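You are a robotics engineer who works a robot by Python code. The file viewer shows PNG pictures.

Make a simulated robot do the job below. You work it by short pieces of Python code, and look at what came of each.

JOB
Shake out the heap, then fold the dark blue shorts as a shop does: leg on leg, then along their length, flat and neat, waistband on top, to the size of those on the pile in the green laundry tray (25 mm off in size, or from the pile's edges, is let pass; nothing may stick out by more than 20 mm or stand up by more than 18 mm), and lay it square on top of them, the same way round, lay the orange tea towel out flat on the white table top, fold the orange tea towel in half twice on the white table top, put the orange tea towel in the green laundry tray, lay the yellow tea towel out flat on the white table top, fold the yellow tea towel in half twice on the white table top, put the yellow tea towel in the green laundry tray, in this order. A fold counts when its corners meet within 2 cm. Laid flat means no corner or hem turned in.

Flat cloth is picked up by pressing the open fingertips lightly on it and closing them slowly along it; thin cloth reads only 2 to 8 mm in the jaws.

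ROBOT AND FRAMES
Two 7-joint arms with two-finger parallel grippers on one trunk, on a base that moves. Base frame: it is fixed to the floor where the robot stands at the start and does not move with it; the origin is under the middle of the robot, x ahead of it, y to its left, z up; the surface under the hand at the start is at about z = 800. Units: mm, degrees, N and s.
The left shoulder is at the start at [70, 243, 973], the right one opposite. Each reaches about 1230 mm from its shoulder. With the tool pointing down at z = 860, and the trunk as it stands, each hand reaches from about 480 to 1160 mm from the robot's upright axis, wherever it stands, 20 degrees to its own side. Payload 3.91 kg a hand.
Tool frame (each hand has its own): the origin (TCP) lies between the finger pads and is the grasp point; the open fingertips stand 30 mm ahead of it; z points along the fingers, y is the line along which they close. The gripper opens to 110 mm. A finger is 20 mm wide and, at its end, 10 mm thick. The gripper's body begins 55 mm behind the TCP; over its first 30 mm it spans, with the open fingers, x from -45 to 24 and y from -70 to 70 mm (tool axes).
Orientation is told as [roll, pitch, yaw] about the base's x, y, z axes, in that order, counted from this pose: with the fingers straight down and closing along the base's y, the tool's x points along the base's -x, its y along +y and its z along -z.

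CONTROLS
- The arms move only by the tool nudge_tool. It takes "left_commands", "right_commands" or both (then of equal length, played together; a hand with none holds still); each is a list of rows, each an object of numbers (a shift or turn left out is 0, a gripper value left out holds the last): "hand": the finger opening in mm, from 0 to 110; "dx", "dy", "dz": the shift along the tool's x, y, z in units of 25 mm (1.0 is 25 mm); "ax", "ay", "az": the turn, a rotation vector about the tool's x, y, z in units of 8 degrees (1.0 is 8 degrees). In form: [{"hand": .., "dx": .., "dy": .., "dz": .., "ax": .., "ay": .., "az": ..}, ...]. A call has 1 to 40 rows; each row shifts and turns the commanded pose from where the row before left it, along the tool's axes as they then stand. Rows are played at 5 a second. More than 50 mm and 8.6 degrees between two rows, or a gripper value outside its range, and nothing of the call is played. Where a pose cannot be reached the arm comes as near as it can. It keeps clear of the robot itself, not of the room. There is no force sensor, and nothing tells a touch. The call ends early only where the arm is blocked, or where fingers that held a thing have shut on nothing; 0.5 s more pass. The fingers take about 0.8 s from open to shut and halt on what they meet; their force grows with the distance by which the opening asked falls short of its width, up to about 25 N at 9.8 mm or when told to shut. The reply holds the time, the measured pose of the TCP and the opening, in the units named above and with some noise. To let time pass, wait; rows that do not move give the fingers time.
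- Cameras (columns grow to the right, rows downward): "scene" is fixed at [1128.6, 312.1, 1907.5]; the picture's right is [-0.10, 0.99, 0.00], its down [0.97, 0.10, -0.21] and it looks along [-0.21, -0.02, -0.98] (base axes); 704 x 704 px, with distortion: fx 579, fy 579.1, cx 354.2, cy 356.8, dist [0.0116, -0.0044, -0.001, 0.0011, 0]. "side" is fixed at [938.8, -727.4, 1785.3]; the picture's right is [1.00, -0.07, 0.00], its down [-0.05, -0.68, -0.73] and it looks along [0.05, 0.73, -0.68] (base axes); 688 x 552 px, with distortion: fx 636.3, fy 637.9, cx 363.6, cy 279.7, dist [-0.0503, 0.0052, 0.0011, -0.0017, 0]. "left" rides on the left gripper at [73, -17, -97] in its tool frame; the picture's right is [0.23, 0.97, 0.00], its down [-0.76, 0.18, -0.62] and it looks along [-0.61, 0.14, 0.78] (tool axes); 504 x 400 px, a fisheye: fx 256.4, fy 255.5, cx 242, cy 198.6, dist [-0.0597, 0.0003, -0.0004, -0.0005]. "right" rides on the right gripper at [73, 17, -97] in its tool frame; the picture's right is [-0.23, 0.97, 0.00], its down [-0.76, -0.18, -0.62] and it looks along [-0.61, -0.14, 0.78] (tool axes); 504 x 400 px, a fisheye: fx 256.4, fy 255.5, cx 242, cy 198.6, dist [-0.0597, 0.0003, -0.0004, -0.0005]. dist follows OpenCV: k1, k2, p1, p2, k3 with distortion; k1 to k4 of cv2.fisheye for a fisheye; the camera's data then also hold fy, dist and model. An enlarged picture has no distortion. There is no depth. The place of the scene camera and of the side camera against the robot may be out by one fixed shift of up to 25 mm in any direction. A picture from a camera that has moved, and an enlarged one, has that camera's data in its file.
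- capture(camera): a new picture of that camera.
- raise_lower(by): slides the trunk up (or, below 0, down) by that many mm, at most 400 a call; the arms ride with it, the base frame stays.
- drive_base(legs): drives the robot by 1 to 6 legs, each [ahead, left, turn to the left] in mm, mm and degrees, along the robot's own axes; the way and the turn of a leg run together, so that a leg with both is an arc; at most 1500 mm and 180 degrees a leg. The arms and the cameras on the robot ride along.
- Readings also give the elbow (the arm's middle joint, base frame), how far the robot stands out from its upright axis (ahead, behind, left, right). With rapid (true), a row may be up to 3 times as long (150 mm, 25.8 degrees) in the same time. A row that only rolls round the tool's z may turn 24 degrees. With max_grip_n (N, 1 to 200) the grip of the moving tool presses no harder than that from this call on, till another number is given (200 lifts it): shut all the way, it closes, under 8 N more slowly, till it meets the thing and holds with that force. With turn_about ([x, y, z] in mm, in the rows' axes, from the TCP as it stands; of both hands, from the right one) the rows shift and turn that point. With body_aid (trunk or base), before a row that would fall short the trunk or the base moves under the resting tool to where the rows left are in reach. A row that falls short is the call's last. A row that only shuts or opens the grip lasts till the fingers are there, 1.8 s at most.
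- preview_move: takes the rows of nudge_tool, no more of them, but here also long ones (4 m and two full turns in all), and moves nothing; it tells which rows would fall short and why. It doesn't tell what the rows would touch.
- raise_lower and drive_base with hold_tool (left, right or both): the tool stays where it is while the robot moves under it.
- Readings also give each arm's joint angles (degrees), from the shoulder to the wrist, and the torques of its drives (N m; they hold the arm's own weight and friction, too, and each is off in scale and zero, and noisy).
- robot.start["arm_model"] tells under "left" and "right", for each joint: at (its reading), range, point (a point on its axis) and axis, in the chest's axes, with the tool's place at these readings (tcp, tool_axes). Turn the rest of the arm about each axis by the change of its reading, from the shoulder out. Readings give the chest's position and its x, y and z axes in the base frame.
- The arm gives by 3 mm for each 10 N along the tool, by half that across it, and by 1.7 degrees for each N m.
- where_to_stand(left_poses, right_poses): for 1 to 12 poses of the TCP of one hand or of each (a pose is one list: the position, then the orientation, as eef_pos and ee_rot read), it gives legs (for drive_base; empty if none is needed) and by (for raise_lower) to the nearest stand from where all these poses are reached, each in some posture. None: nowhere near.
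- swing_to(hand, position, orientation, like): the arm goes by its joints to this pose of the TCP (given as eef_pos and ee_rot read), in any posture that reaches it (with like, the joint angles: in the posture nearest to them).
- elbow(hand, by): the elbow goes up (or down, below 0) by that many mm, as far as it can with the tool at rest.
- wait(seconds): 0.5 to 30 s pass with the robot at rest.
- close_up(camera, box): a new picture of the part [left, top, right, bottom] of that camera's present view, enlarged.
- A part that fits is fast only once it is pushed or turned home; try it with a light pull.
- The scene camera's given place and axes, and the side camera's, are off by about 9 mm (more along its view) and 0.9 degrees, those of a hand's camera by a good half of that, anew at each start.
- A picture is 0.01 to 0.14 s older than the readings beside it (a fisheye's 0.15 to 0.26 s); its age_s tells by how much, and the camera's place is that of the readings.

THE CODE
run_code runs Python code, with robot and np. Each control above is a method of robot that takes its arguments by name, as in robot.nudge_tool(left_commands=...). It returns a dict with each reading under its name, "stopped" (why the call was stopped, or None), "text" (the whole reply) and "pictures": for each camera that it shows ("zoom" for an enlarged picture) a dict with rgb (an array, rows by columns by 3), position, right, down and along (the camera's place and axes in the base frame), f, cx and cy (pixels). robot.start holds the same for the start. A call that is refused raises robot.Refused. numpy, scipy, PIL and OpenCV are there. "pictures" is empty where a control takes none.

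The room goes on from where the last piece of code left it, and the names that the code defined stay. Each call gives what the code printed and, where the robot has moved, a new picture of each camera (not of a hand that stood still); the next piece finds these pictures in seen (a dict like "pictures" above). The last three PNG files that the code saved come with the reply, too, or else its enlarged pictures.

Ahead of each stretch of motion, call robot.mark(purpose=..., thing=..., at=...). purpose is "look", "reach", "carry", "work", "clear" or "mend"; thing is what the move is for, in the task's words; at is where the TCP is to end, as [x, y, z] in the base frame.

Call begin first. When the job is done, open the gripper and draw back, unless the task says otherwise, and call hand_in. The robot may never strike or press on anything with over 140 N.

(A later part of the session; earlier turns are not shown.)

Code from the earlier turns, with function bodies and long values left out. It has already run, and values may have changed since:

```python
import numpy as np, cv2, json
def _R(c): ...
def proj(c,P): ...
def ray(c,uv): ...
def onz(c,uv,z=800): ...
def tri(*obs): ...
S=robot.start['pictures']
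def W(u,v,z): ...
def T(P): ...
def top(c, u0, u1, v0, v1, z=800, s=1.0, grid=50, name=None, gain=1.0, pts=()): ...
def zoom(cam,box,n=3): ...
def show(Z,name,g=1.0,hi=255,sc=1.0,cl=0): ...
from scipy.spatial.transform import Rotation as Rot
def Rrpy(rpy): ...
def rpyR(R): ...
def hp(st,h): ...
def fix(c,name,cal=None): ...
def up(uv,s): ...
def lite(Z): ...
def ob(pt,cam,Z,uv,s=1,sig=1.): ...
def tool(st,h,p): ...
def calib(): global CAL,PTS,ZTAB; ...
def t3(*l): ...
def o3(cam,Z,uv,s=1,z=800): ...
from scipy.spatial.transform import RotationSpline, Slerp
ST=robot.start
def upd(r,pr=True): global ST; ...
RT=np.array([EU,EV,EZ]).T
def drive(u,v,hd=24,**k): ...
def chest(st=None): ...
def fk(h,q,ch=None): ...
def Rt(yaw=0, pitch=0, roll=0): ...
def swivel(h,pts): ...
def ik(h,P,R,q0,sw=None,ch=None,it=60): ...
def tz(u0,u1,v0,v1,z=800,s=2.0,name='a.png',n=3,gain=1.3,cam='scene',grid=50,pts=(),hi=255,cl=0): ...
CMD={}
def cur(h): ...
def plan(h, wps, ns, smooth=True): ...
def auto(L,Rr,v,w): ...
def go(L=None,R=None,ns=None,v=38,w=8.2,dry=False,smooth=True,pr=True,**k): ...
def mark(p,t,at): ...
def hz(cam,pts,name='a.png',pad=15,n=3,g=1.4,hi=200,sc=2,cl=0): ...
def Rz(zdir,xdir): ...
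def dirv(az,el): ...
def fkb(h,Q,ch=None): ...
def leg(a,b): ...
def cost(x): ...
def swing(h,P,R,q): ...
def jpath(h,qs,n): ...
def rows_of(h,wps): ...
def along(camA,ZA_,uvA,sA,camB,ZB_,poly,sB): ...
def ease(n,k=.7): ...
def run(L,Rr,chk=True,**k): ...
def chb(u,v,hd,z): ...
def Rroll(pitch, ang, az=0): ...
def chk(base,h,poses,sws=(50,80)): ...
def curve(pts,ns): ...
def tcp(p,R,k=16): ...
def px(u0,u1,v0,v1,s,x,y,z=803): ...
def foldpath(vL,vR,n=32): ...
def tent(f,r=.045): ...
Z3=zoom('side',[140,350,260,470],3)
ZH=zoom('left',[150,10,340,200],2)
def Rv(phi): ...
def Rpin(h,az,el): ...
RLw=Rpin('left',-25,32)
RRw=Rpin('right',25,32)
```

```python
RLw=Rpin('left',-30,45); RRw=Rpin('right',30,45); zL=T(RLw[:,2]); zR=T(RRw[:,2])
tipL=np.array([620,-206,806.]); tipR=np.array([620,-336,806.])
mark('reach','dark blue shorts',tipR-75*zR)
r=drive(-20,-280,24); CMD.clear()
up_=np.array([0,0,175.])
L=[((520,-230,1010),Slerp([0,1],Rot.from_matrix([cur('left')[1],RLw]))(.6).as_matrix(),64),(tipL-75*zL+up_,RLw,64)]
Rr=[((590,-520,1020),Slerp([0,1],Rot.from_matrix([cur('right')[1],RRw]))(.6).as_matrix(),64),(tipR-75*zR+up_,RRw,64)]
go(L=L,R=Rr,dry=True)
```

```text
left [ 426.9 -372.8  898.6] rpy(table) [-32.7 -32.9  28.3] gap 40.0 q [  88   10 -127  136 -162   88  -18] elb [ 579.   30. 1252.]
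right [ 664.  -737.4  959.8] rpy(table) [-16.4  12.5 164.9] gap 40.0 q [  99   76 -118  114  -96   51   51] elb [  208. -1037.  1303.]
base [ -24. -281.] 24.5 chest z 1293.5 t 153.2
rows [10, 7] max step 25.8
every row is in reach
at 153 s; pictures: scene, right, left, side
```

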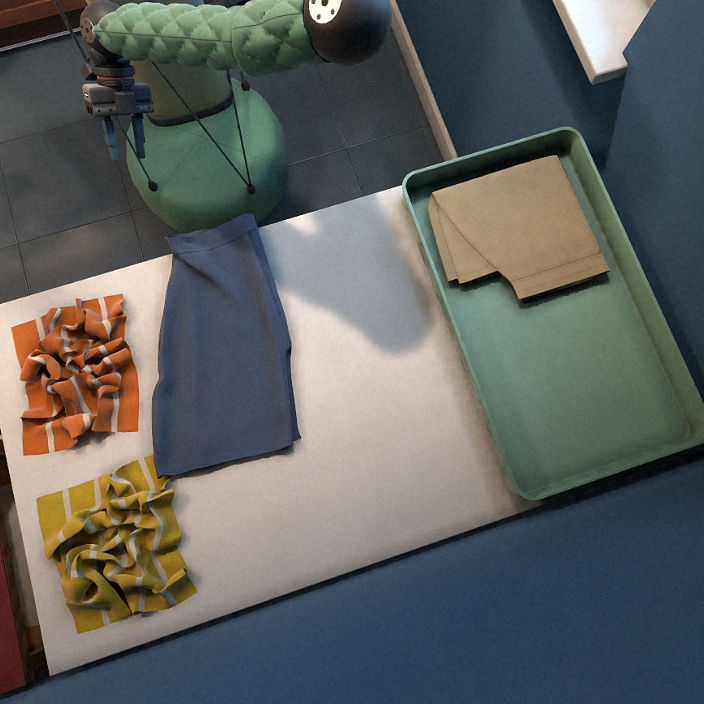

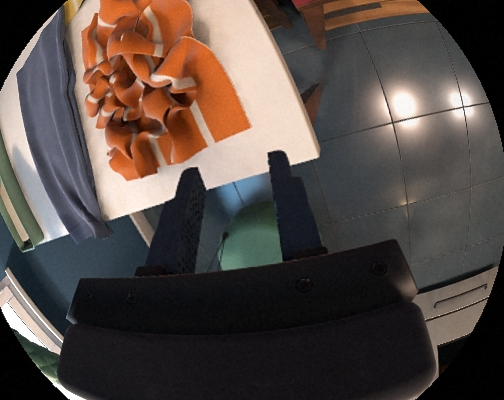

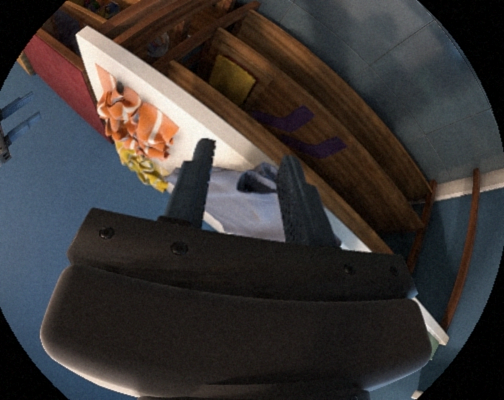

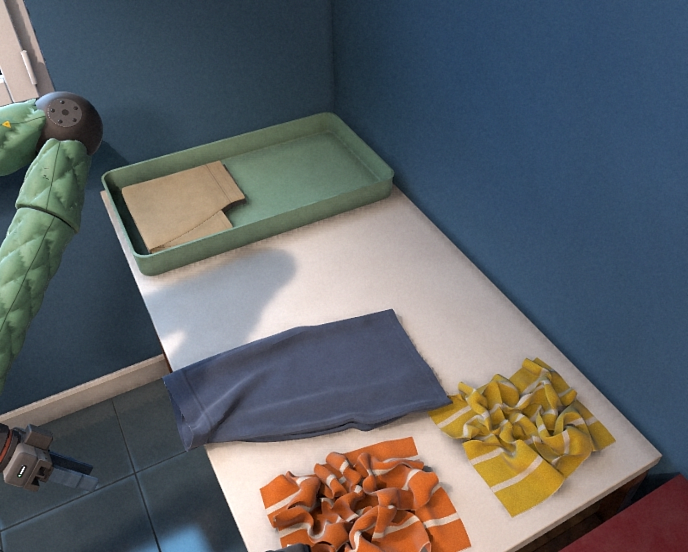

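```python
r=go(L=L,R=Rr)
if r['left_elbow'] and T(r['left_elbow'])[1]<385:
    r=upd(robot.raise_lower(by=-175)); CMD.clear()
    Z1=zoom('left',[120,40,380,260],1); show(Z1,'a.png',g=1.5,hi=200,sc=1.8,cl=1.5)
    Z2=zoom('right',[110,40,370,260],1); show(Z2,'b.png',g=1.5,hi=200,sc=1.8,cl=1.5)
    for h,Z,tp in(('left',Z1,tipL),('right',Z2,tipR)):
        print(h,[(proj(fix(Z,h),W(624,tp[1]+dv,800))*1.8).round() for dv in(-40,0,40)],[(proj(fix(Z,h),tool(ST,h,(0,y,75)))*1.8).round() for y in(-32,32)])
```

```text
left [ 574.5 -179.3 1033.1] rpy(table) [-45.   -0.1  59.9] gap 65.1 q [  99   50 -117  140 -150   57   -9] elb [ 411.  361. 1330.]
right [ 575.1 -362.4 1032.7] rpy(table) [ 44.8  -0.1 -60.1] gap 65.1 q [ 102   47 -122  140 -151   56   -4] elb [ 433. -894. 1357.]
base [ -24. -281.] 24.5 chest z 1291.3 t 157.7
left [ 573.8 -180.3  858.7] rpy(table) [-45.   -0.1  59.9] gap 65.1 q [  99   50 -118  140 -151   56   -8] elb [ 413.  359. 1159.]
right [ 574.2 -363.5  858.6] rpy(table) [ 44.8   0.  -60.1] gap 65.1 q [ 102   47 -122  139 -152   56   -4] elb [ 432. -895. 1182.]
base [ -24. -281.] 24.5 chest z 1119.6 t 160.4
left [array([408., 337.]), array([429., 479.]), array([448., 606.])] [array([317., 455.]), array([530., 500.])]
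right [array([425., 612.]), array([443., 484.]), array([463., 338.])] [array([340., 513.]), array([556., 466.])]
at 160 s; pictures: scene, right, left, side, a.png, b.png
```

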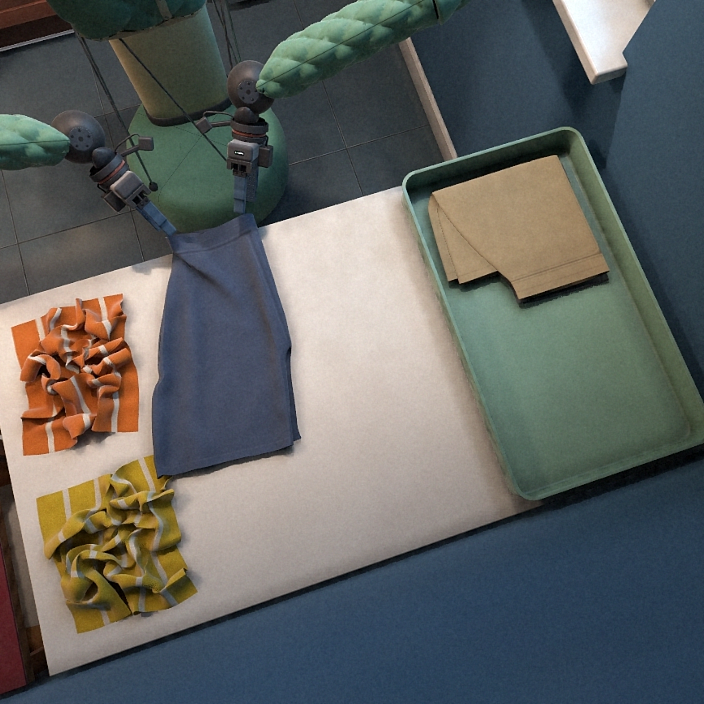

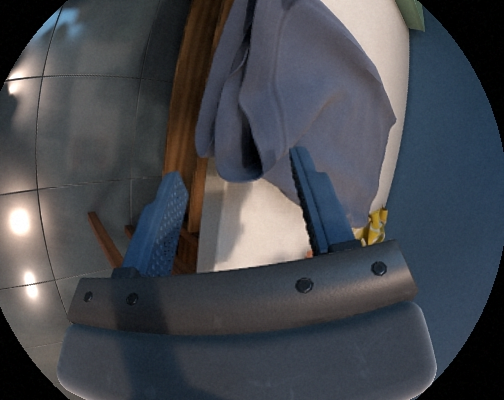

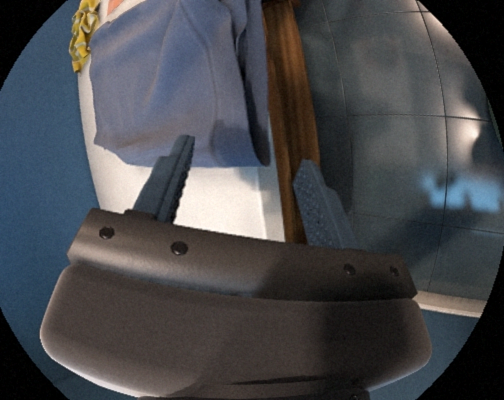

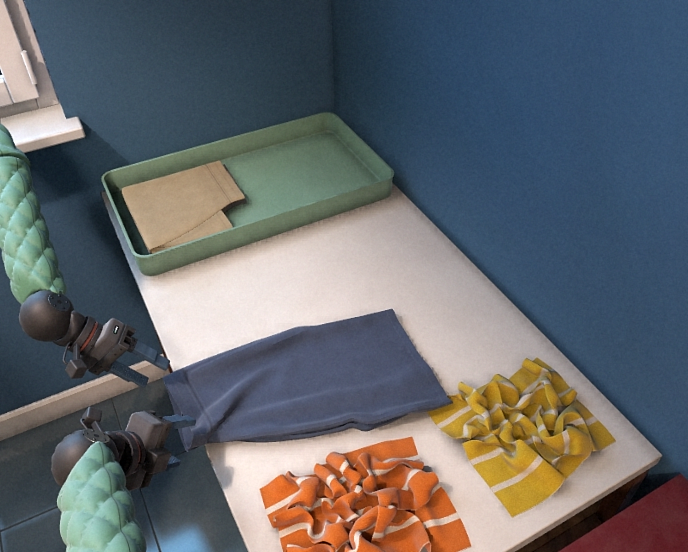

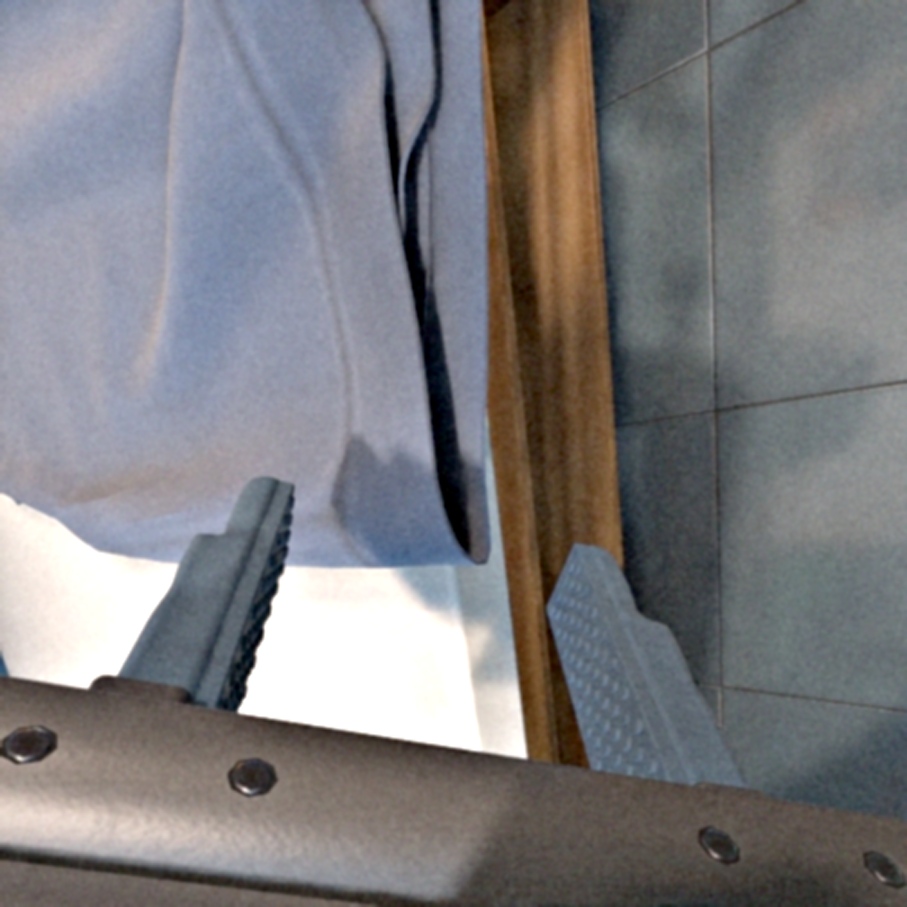

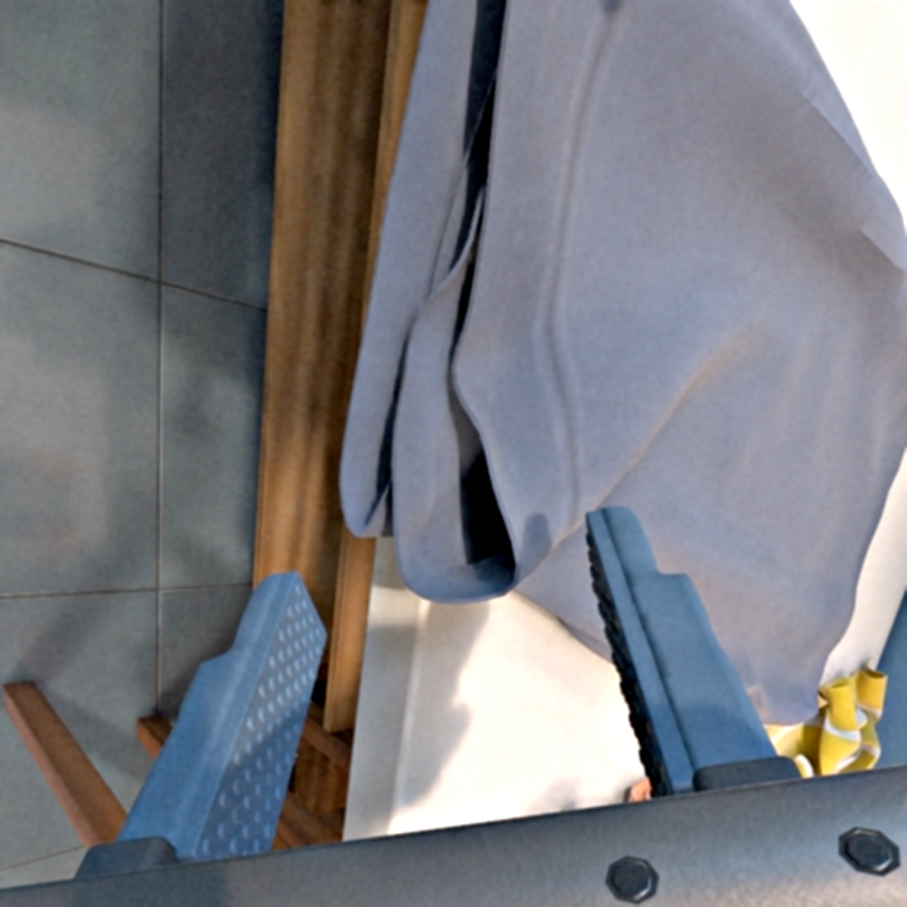

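```python
tipL=np.array([619,-206,807.]); tipR=np.array([619,-335,807.])
mark('reach','dark blue shorts',tipR-30*zR)
r=go(L=[(tipL-68*zL,RLw,76),(tipL-30*zL,RLw,76),(None,None,0),(None,None,0)],R=[(tipR-68*zR,RRw,76),(tipR-30*zR,RRw,76),(None,None,0),(None,None,0)],ns=[1,3,7,1])
Z1=zoom('left',[120,40,380,260],1); show(Z1,'a.png',g=1.5,hi=200,sc=1.5,cl=1.5)
Z2=zoom('right',[110,40,370,260],1); show(Z2,'b.png',g=1.5,hi=200,sc=1.5,cl=1.5)
```

```text
left [ 601.2 -195.9  828. ] rpy(table) [-45.3   0.1  59.9] gap 4.4 q [  95   47 -117  135 -153   55   -8] elb [ 434.  340. 1138.]
right [ 601.3 -344.8  829.2] rpy(table) [ 45.7  -0.1 -60. ] gap 6.3 q [  99   44 -121  135 -155   55   -2] elb [ 455. -874. 1162.]
base [ -24. -281.] 24.5 chest z 1118.5 t 165.0
at 165 s; pictures: scene, right, left, side, a.png, b.png
```

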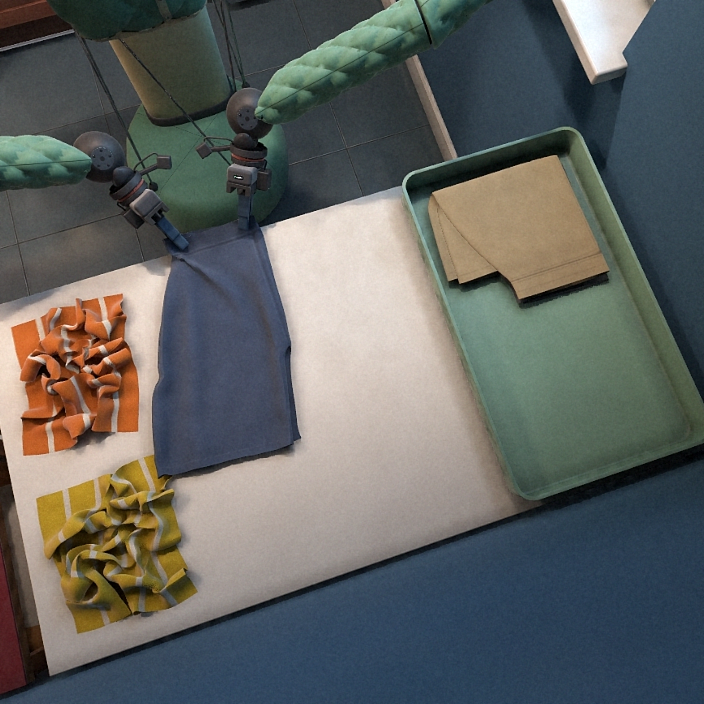

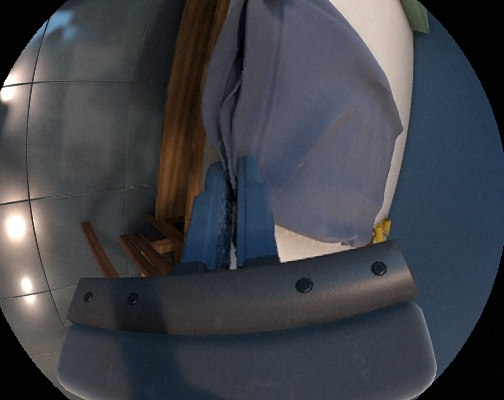

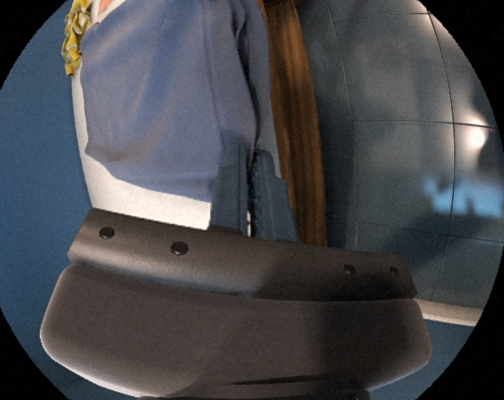

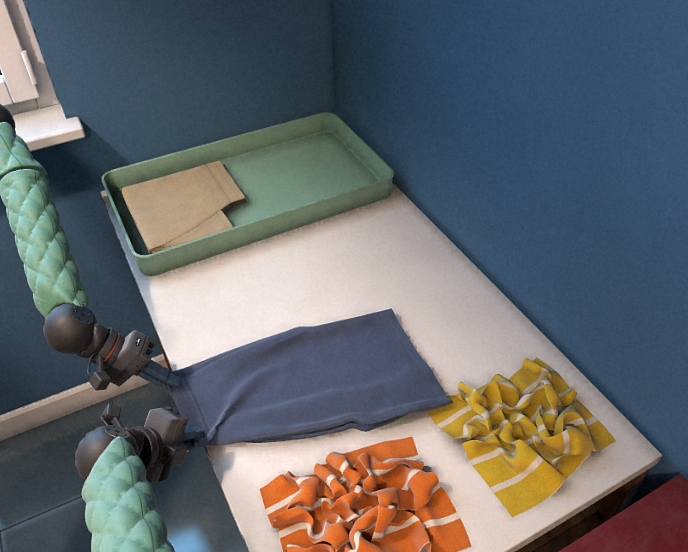

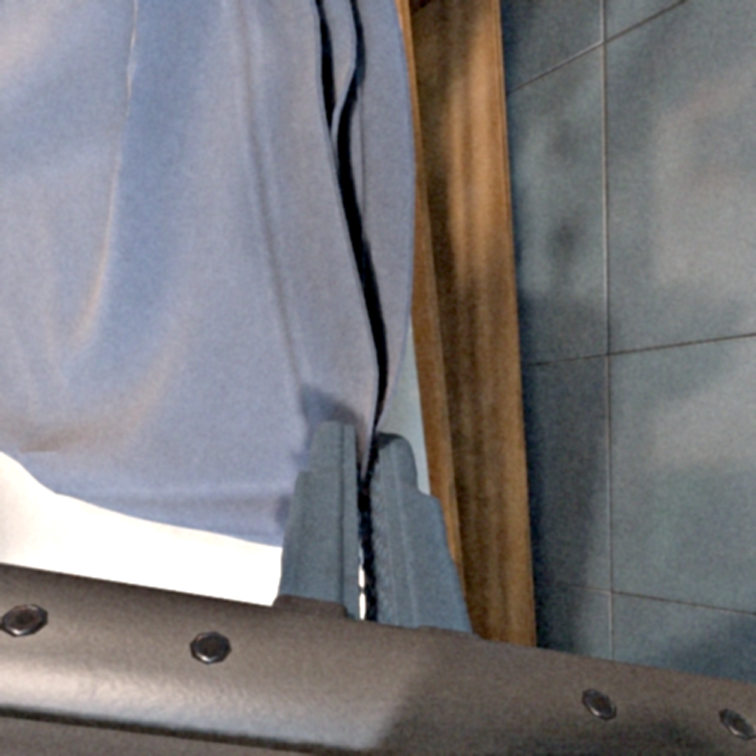

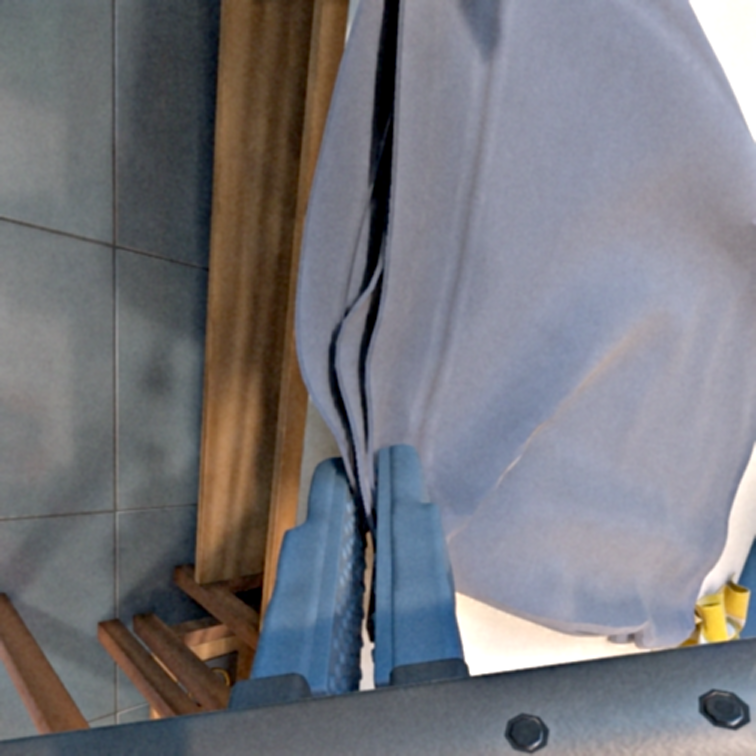

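```python
def two(C,RL0,RR0,sep,k=24):
    # C rows: u, v(centre), z, phi ; pinch point k mm ahead of the TCP
    L=[];Rr=[]
    for u,v,z,ph in C:
        rl=Rv(ph)@RL0; rr=Rv(ph)@RR0; L.append((tcp((u,v+sep/2,z),rl,k),rl,None)); Rr.append((tcp((u,v-sep/2,z),rr,k),rr,None))
    return L,Rr
aL=T(cur('left')[0]+24*cur('left')[1][:,2]); aR=T(cur('right')[0]+24*cur('right')[1][:,2]); sep=aL[1]-aR[1]; vc=(aL[1]+aR[1])/2; print(aL,aR)
C=curve([(aL[0],vc,aL[2],0),(590,vc+18,850,3),(535,vc+55,940,12),(505,vc+70,1030,24),(500,vc+70,1055,28)],[3,5,5,3])
L,Rr=two(C,RLw,RRw,sep)
mark('work','dark blue shorts',Rr[-1][0])
r=run(L,Rr)
if r: ZA=tz(520,920,-520,-40,z=808,s=2.2,hi=170,gain=1.7,cl=2)
```

```text
[ 615.32576539 -203.87867966  811.24264069] [ 615.32576539 -337.12132034  811.24264069]
left max row 23.9 2.7
right max row 23.9 2.7
left [ 495.8 -125.  1075.9] rpy(table) [-20.4  13.8  62.9] gap 4.4 q [ 127   60 -110  140  -77   61  -36] elb [ 290.  416. 1290.]
right [ 494.8 -274.6 1076.1] rpy(table) [ 20.7  13.6 -62.6] gap 5.5 q [ 122   40 -104  136  -84   57  -17] elb [ 424. -836. 1347.]
base [ -24. -281.] 24.5 chest z 1119.4 t 168.7
at 169 s; pictures: scene, right, left, side, a.png
```

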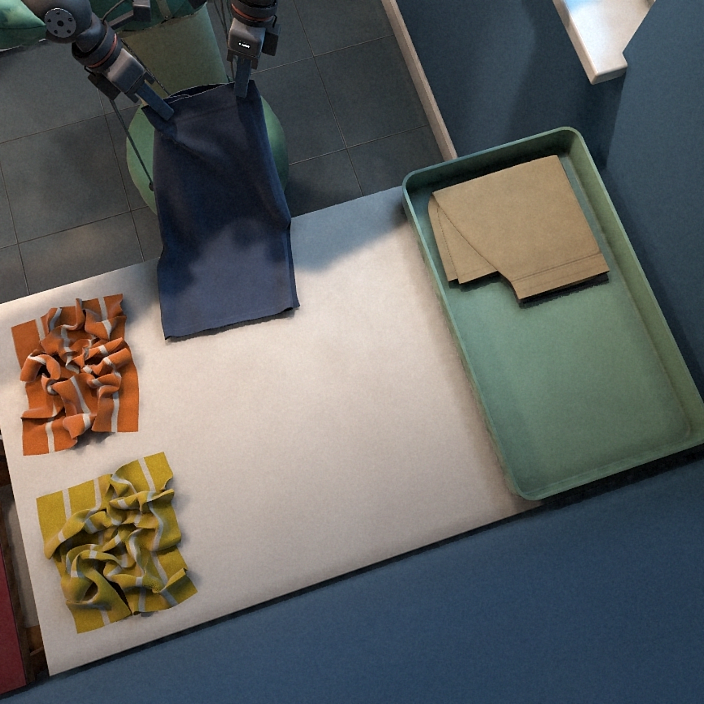

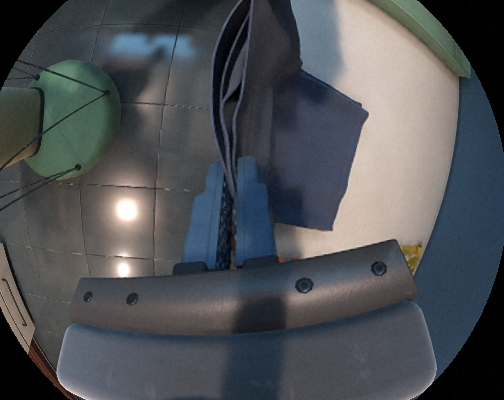

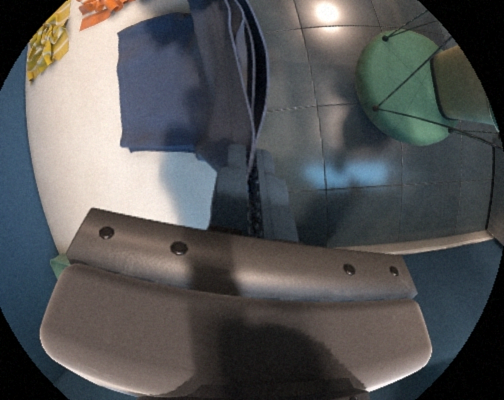

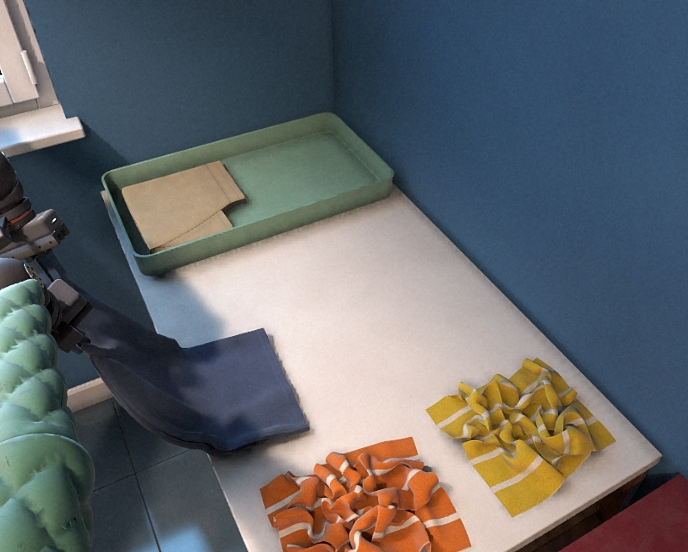

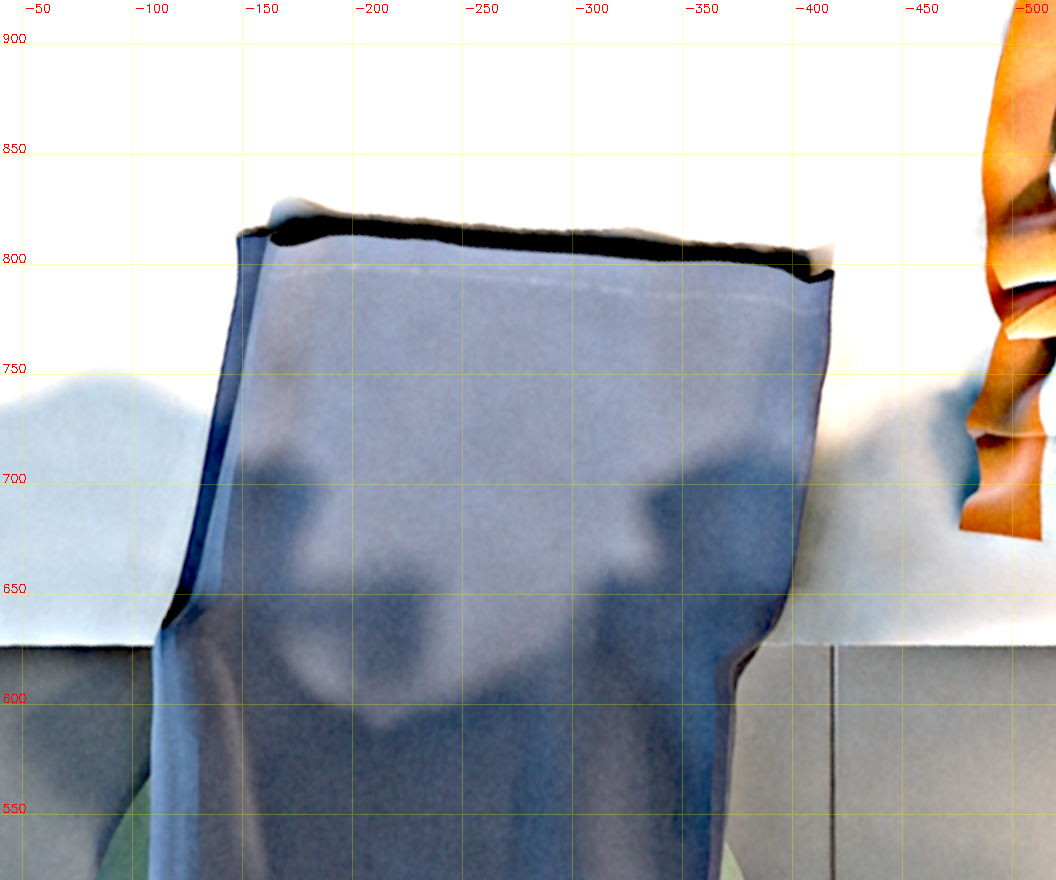

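```python
v0=vc+70
C=curve([(500,v0,1055,28),(490,v0,1070,29),(545,v0,1078,36),(608,v0,1070,48),(700,v0,968,62),(775,v0,892,74),(828,v0,840,82),(841,v0,826,84)],[2,3,3,5,4,3,2])
L,Rr=two(C,RLw,RRw,sep)
mark('work','dark blue shorts',Rr[-1][0])
r=run(L,Rr)
if r: ZA=tz(540,920,-480,-40,z=815,s=2.4,hi=170,gain=1.7,cl=2)
```

```text
left max row 32.0 4.4
right max row 32.0 4.4
left [ 856.7 -124.2  841.1] rpy(table) [38.  30.1 86.9] gap 4.4 q [  92   26 -112   62  -37   96  -75] elb [ 543.  173. 1126.]
right [ 856.7 -274.3  843. ] rpy(table) [-37.6  29.9 -86.3] gap 5.5 q [  88   16 -103   58  -41   94  -66] elb [ 574. -638. 1093.]
base [ -24. -281.] 24.5 chest z 1118.1 t 173.9
at 174 s; pictures: scene, right, left, side, a.png
```

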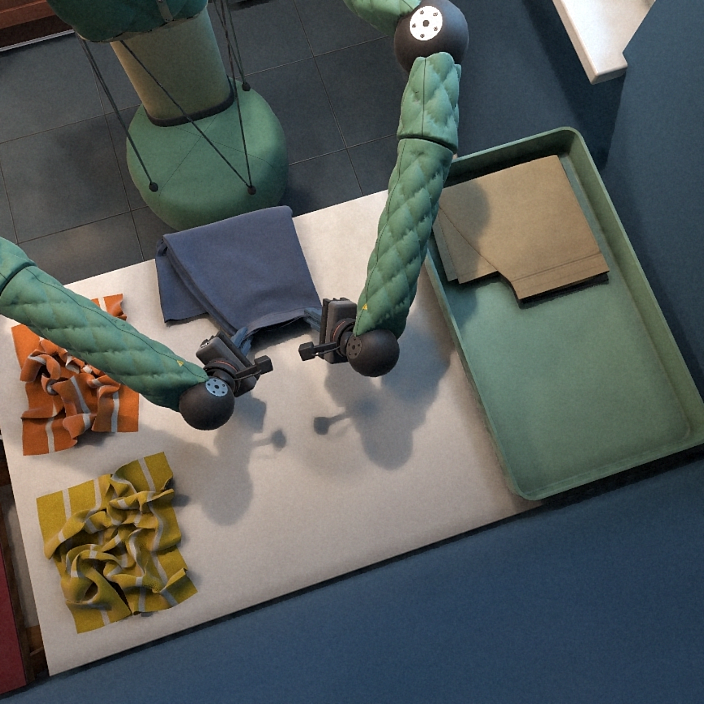

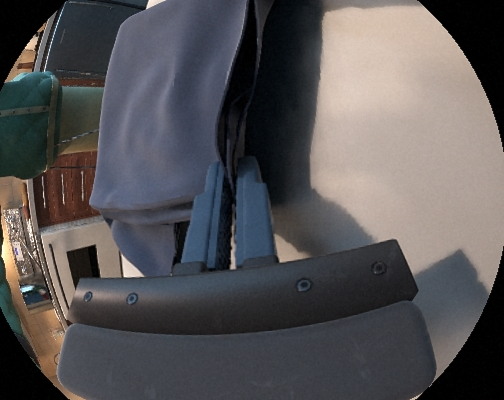

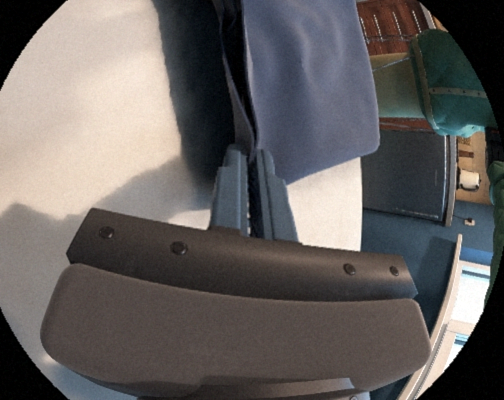

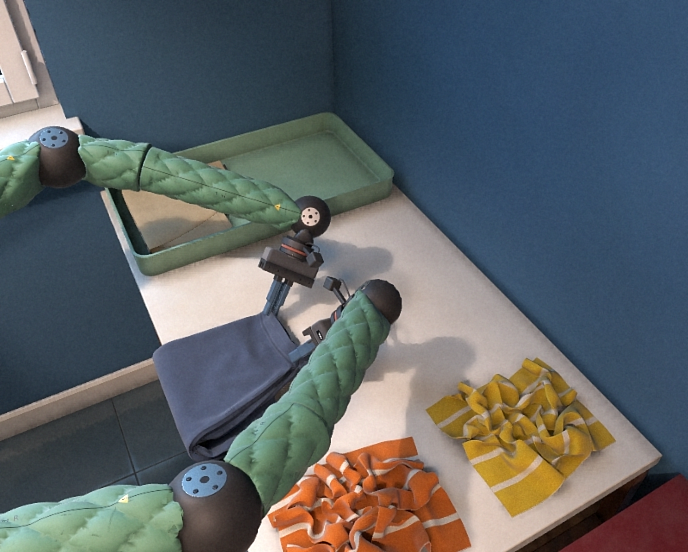

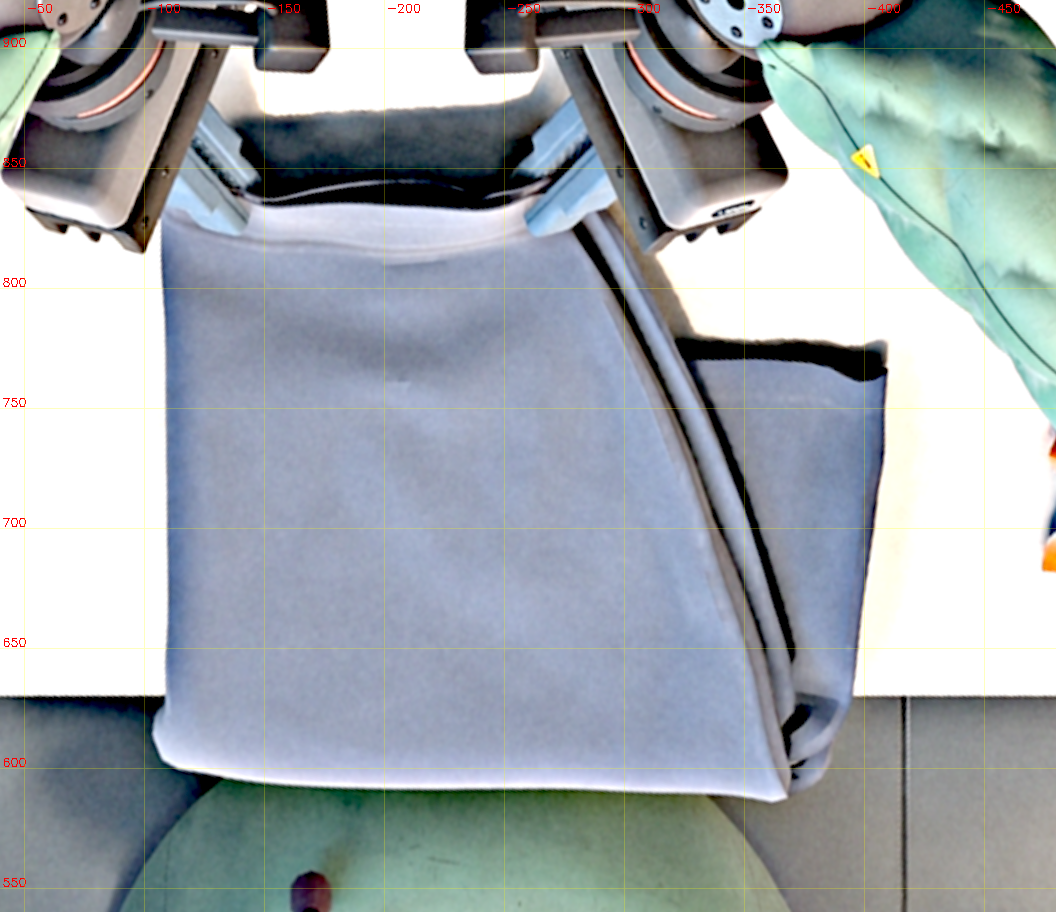

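```python
PL,RL,_=cur('left'); PR,RR,_=cur('right'); pl=T(PL); pr=T(PR); zl=T(RL[:,2]); zr=T(RR[:,2])
RLc=Rpin('left',-8,52); RRc=Rpin('right',32,52); zL=T(RLc[:,2]); zR=T(RRc[:,2])
tipL=np.array([619,-175,808.]); tipR=np.array([619,-345,808.])
mid=lambda A,B,s=.5: Slerp([0,1],Rot.from_matrix([A,B]))(s).as_matrix()
L=[(pl+[3,0,0],RL,24),(pl-40*zl+[6,0,-6],RL,24),((770,-120,935),mid(RL,RLc,.45),60),(tipL-105*zL,RLc,80)]
Rr=[(pr+[3,0,0],RR,24),(pr-40*zr+[6,0,-6],RR,24),((770,-320,935),mid(RR,RRc,.45),60),(tipR-105*zR,RRc,80)]
ex=[(tipL-30*zL,RLc,None)];er=[(tipR-30*zR,RRc,None)]
go(L=L+ex,R=Rr+er,ns=[2,3,6,8,3],dry=True)
```

```text
rows [2, 3, 6, 8, 3] max step 36.7
every row is in reach
at 174 s; pictures: scene, side
```

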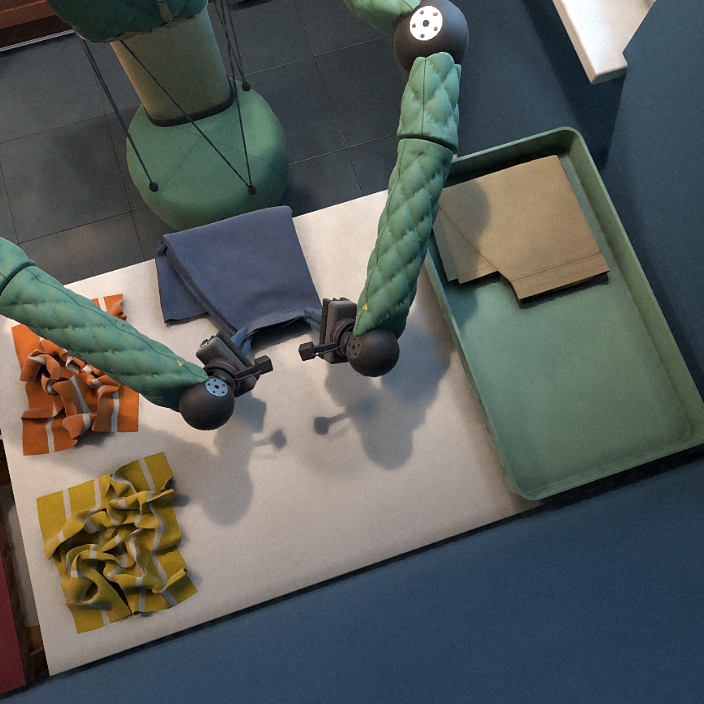

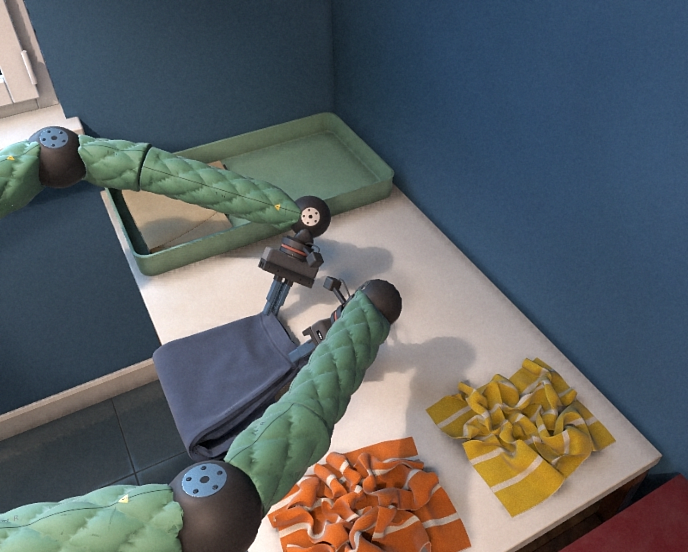

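```python
mark('clear','dark blue shorts',L[1][0])
r=go(L=L[:2],R=Rr[:2],ns=[2,3],pr=False)
mark('reach','dark blue shorts',L[-1][0])
r=go(L=[((860,-110,905),mid(RL,RLc,.15),45)]+L[2:],R=[((860,-295,905),mid(RR,RRc,.15),45)]+Rr[2:],ns=[2,4,8])
ZA=tz(540,920,-480,-40,z=815,s=2.4,hi=170,gain=1.7,cl=2)
Z3=zoom('side',[140,290,330,470],3); show(Z3,'c.png',g=1.6,hi=170,sc=1.8,cl=2)
```

```text
left [ 556.1 -166.1  889.9] rpy(table) [-37.9   0.2  82.2] gap 79.9 q [ 113   41 -126  142 -137   69   16] elb [ 444.  301. 1264.]
right [ 564.7 -378.5  890.7] rpy(table) [ 38.3   0.  -57.7] gap 80.3 q [ 105   50 -118  140 -135   56  -16] elb [ 408. -915. 1198.]
base [ -24. -281.] 24.5 chest z 1118.1 t 184.3
at 184 s; pictures: scene, right, left, side, a.png, c.png
```

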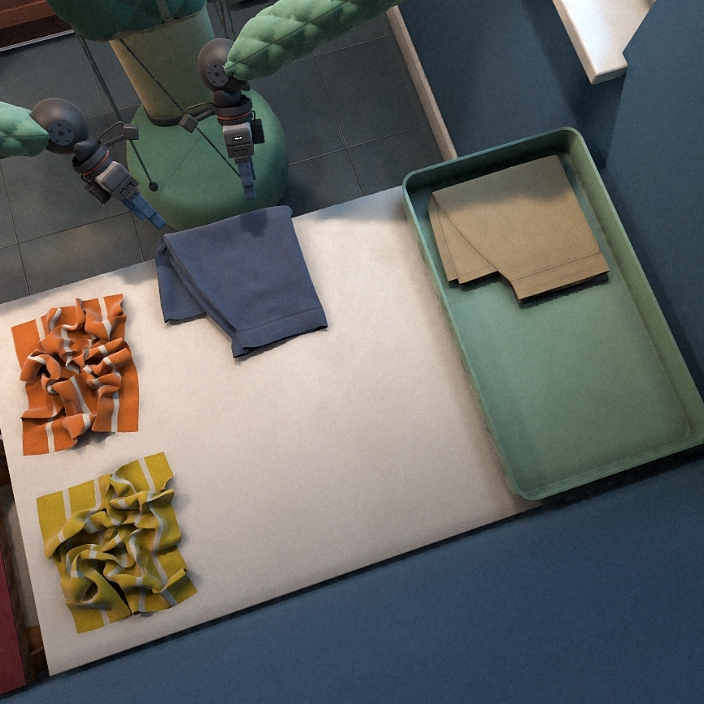

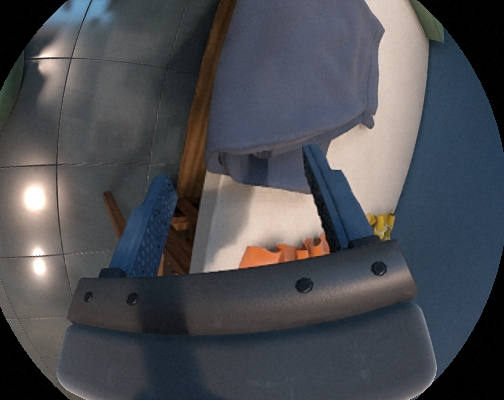

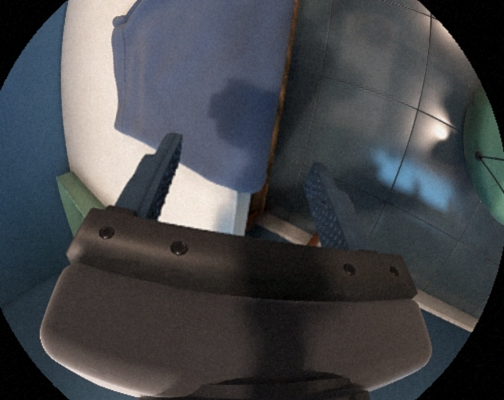

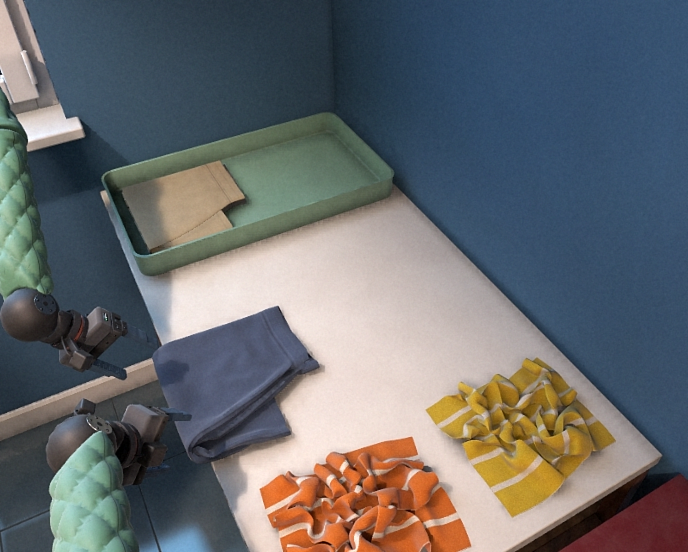

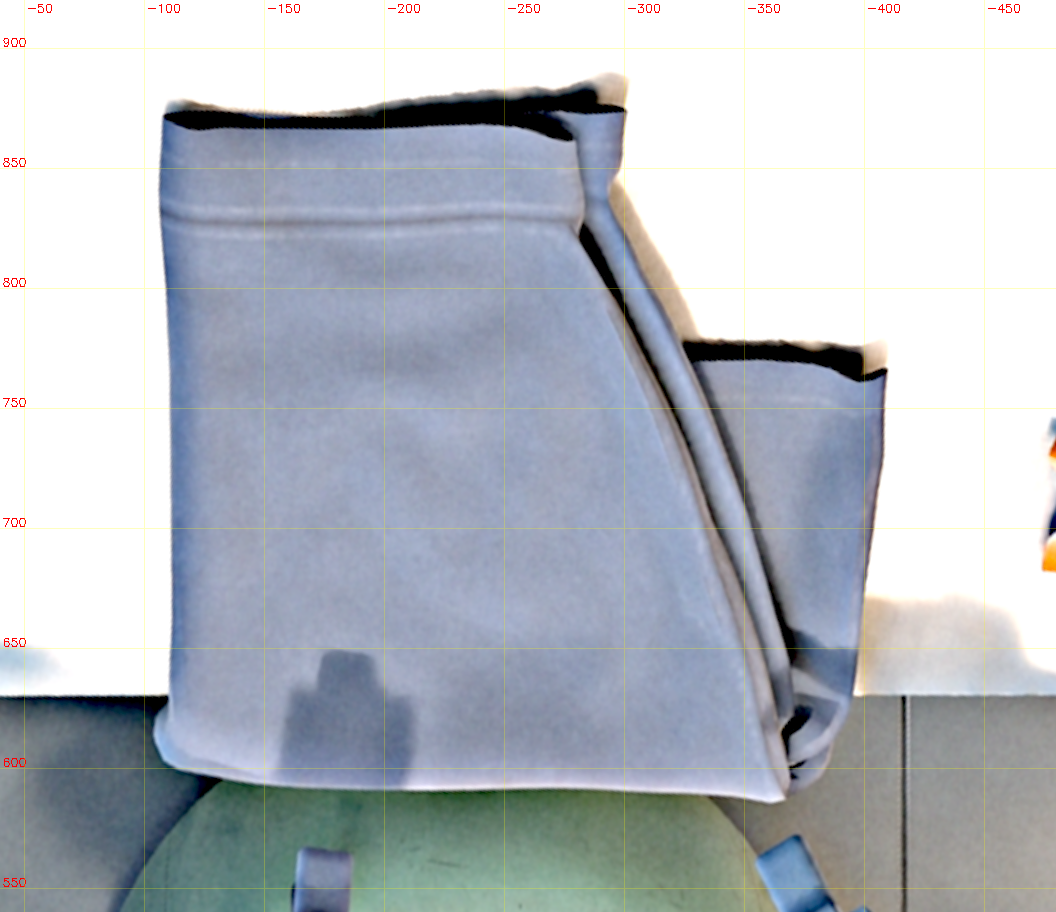

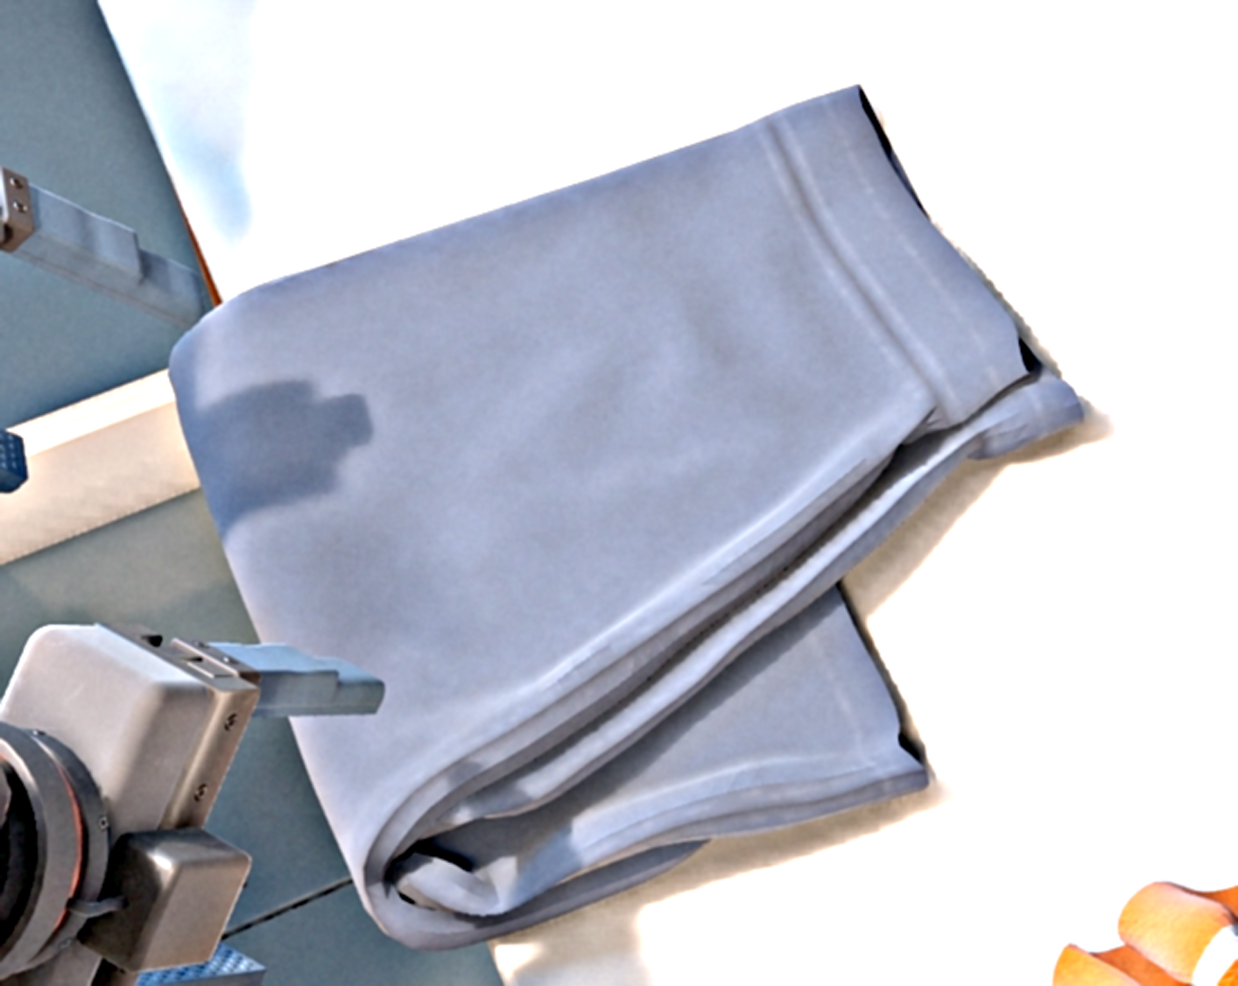

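```python
Z2=zoom('right',[180,90,340,230],2); show(Z2,'b.png',g=1.5,hi=190,sc=2,cl=2)
Z1=zoom('left',[90,0,320,230],2); show(Z1,'a.png',g=1.5,hi=190,sc=2,cl=2)
def sp(x,y,z=815,u1=920,v1=-40,s=2.4,Z=None): return proj(fix(Z or ZA,'scene'),W(u1-y/s,v1-x/s,z))
for n,a,b in [('waist L',(165,117),(858,87)),('waist R top',(573,141),(1028,375)),('waist R low',(625,110),(1082,410)),('band corner',(583,222),(930,410)),('hem',(886,371),(926,778)),('fold R',(782,798),(372,880)),('fold L',(156,735),(185,338))]:
    print(n,t3(('scene',ZA,sp(*a),1),('side',Z3,b,1.8)))
for u,z in[(590,815),(600,835),(620,840),(600,797),(623,800)]: print(u,z,(proj(fix(Z2,'right'),W(u,-368,z))*2).round())
```

```text
waist L (array([ 869., -108.,  808.]), [0.8, 0.8])
waist R top (array([ 862., -278.,  819.]), [0.0, 0.0])
waist R low (array([ 874., -300.,  816.]), [0.6, 0.6])
band corner (array([ 827., -281.,  822.]), [3.1, 3.1])
hem (array([ 764., -410.,  812.]), [0.2, 0.2])
fold R (array([ 593., -365.,  822.]), [1.9, 1.9])
fold L (array([ 605., -103.,  802.]), [2.4, 2.4])
590 815 [168. 493.]
600 835 [310. 537.]
620 840 [447. 556.]
600 797 [166. 467.]
623 800 [300. 485.]
at 184 s; pictures: b.png, a.png
```

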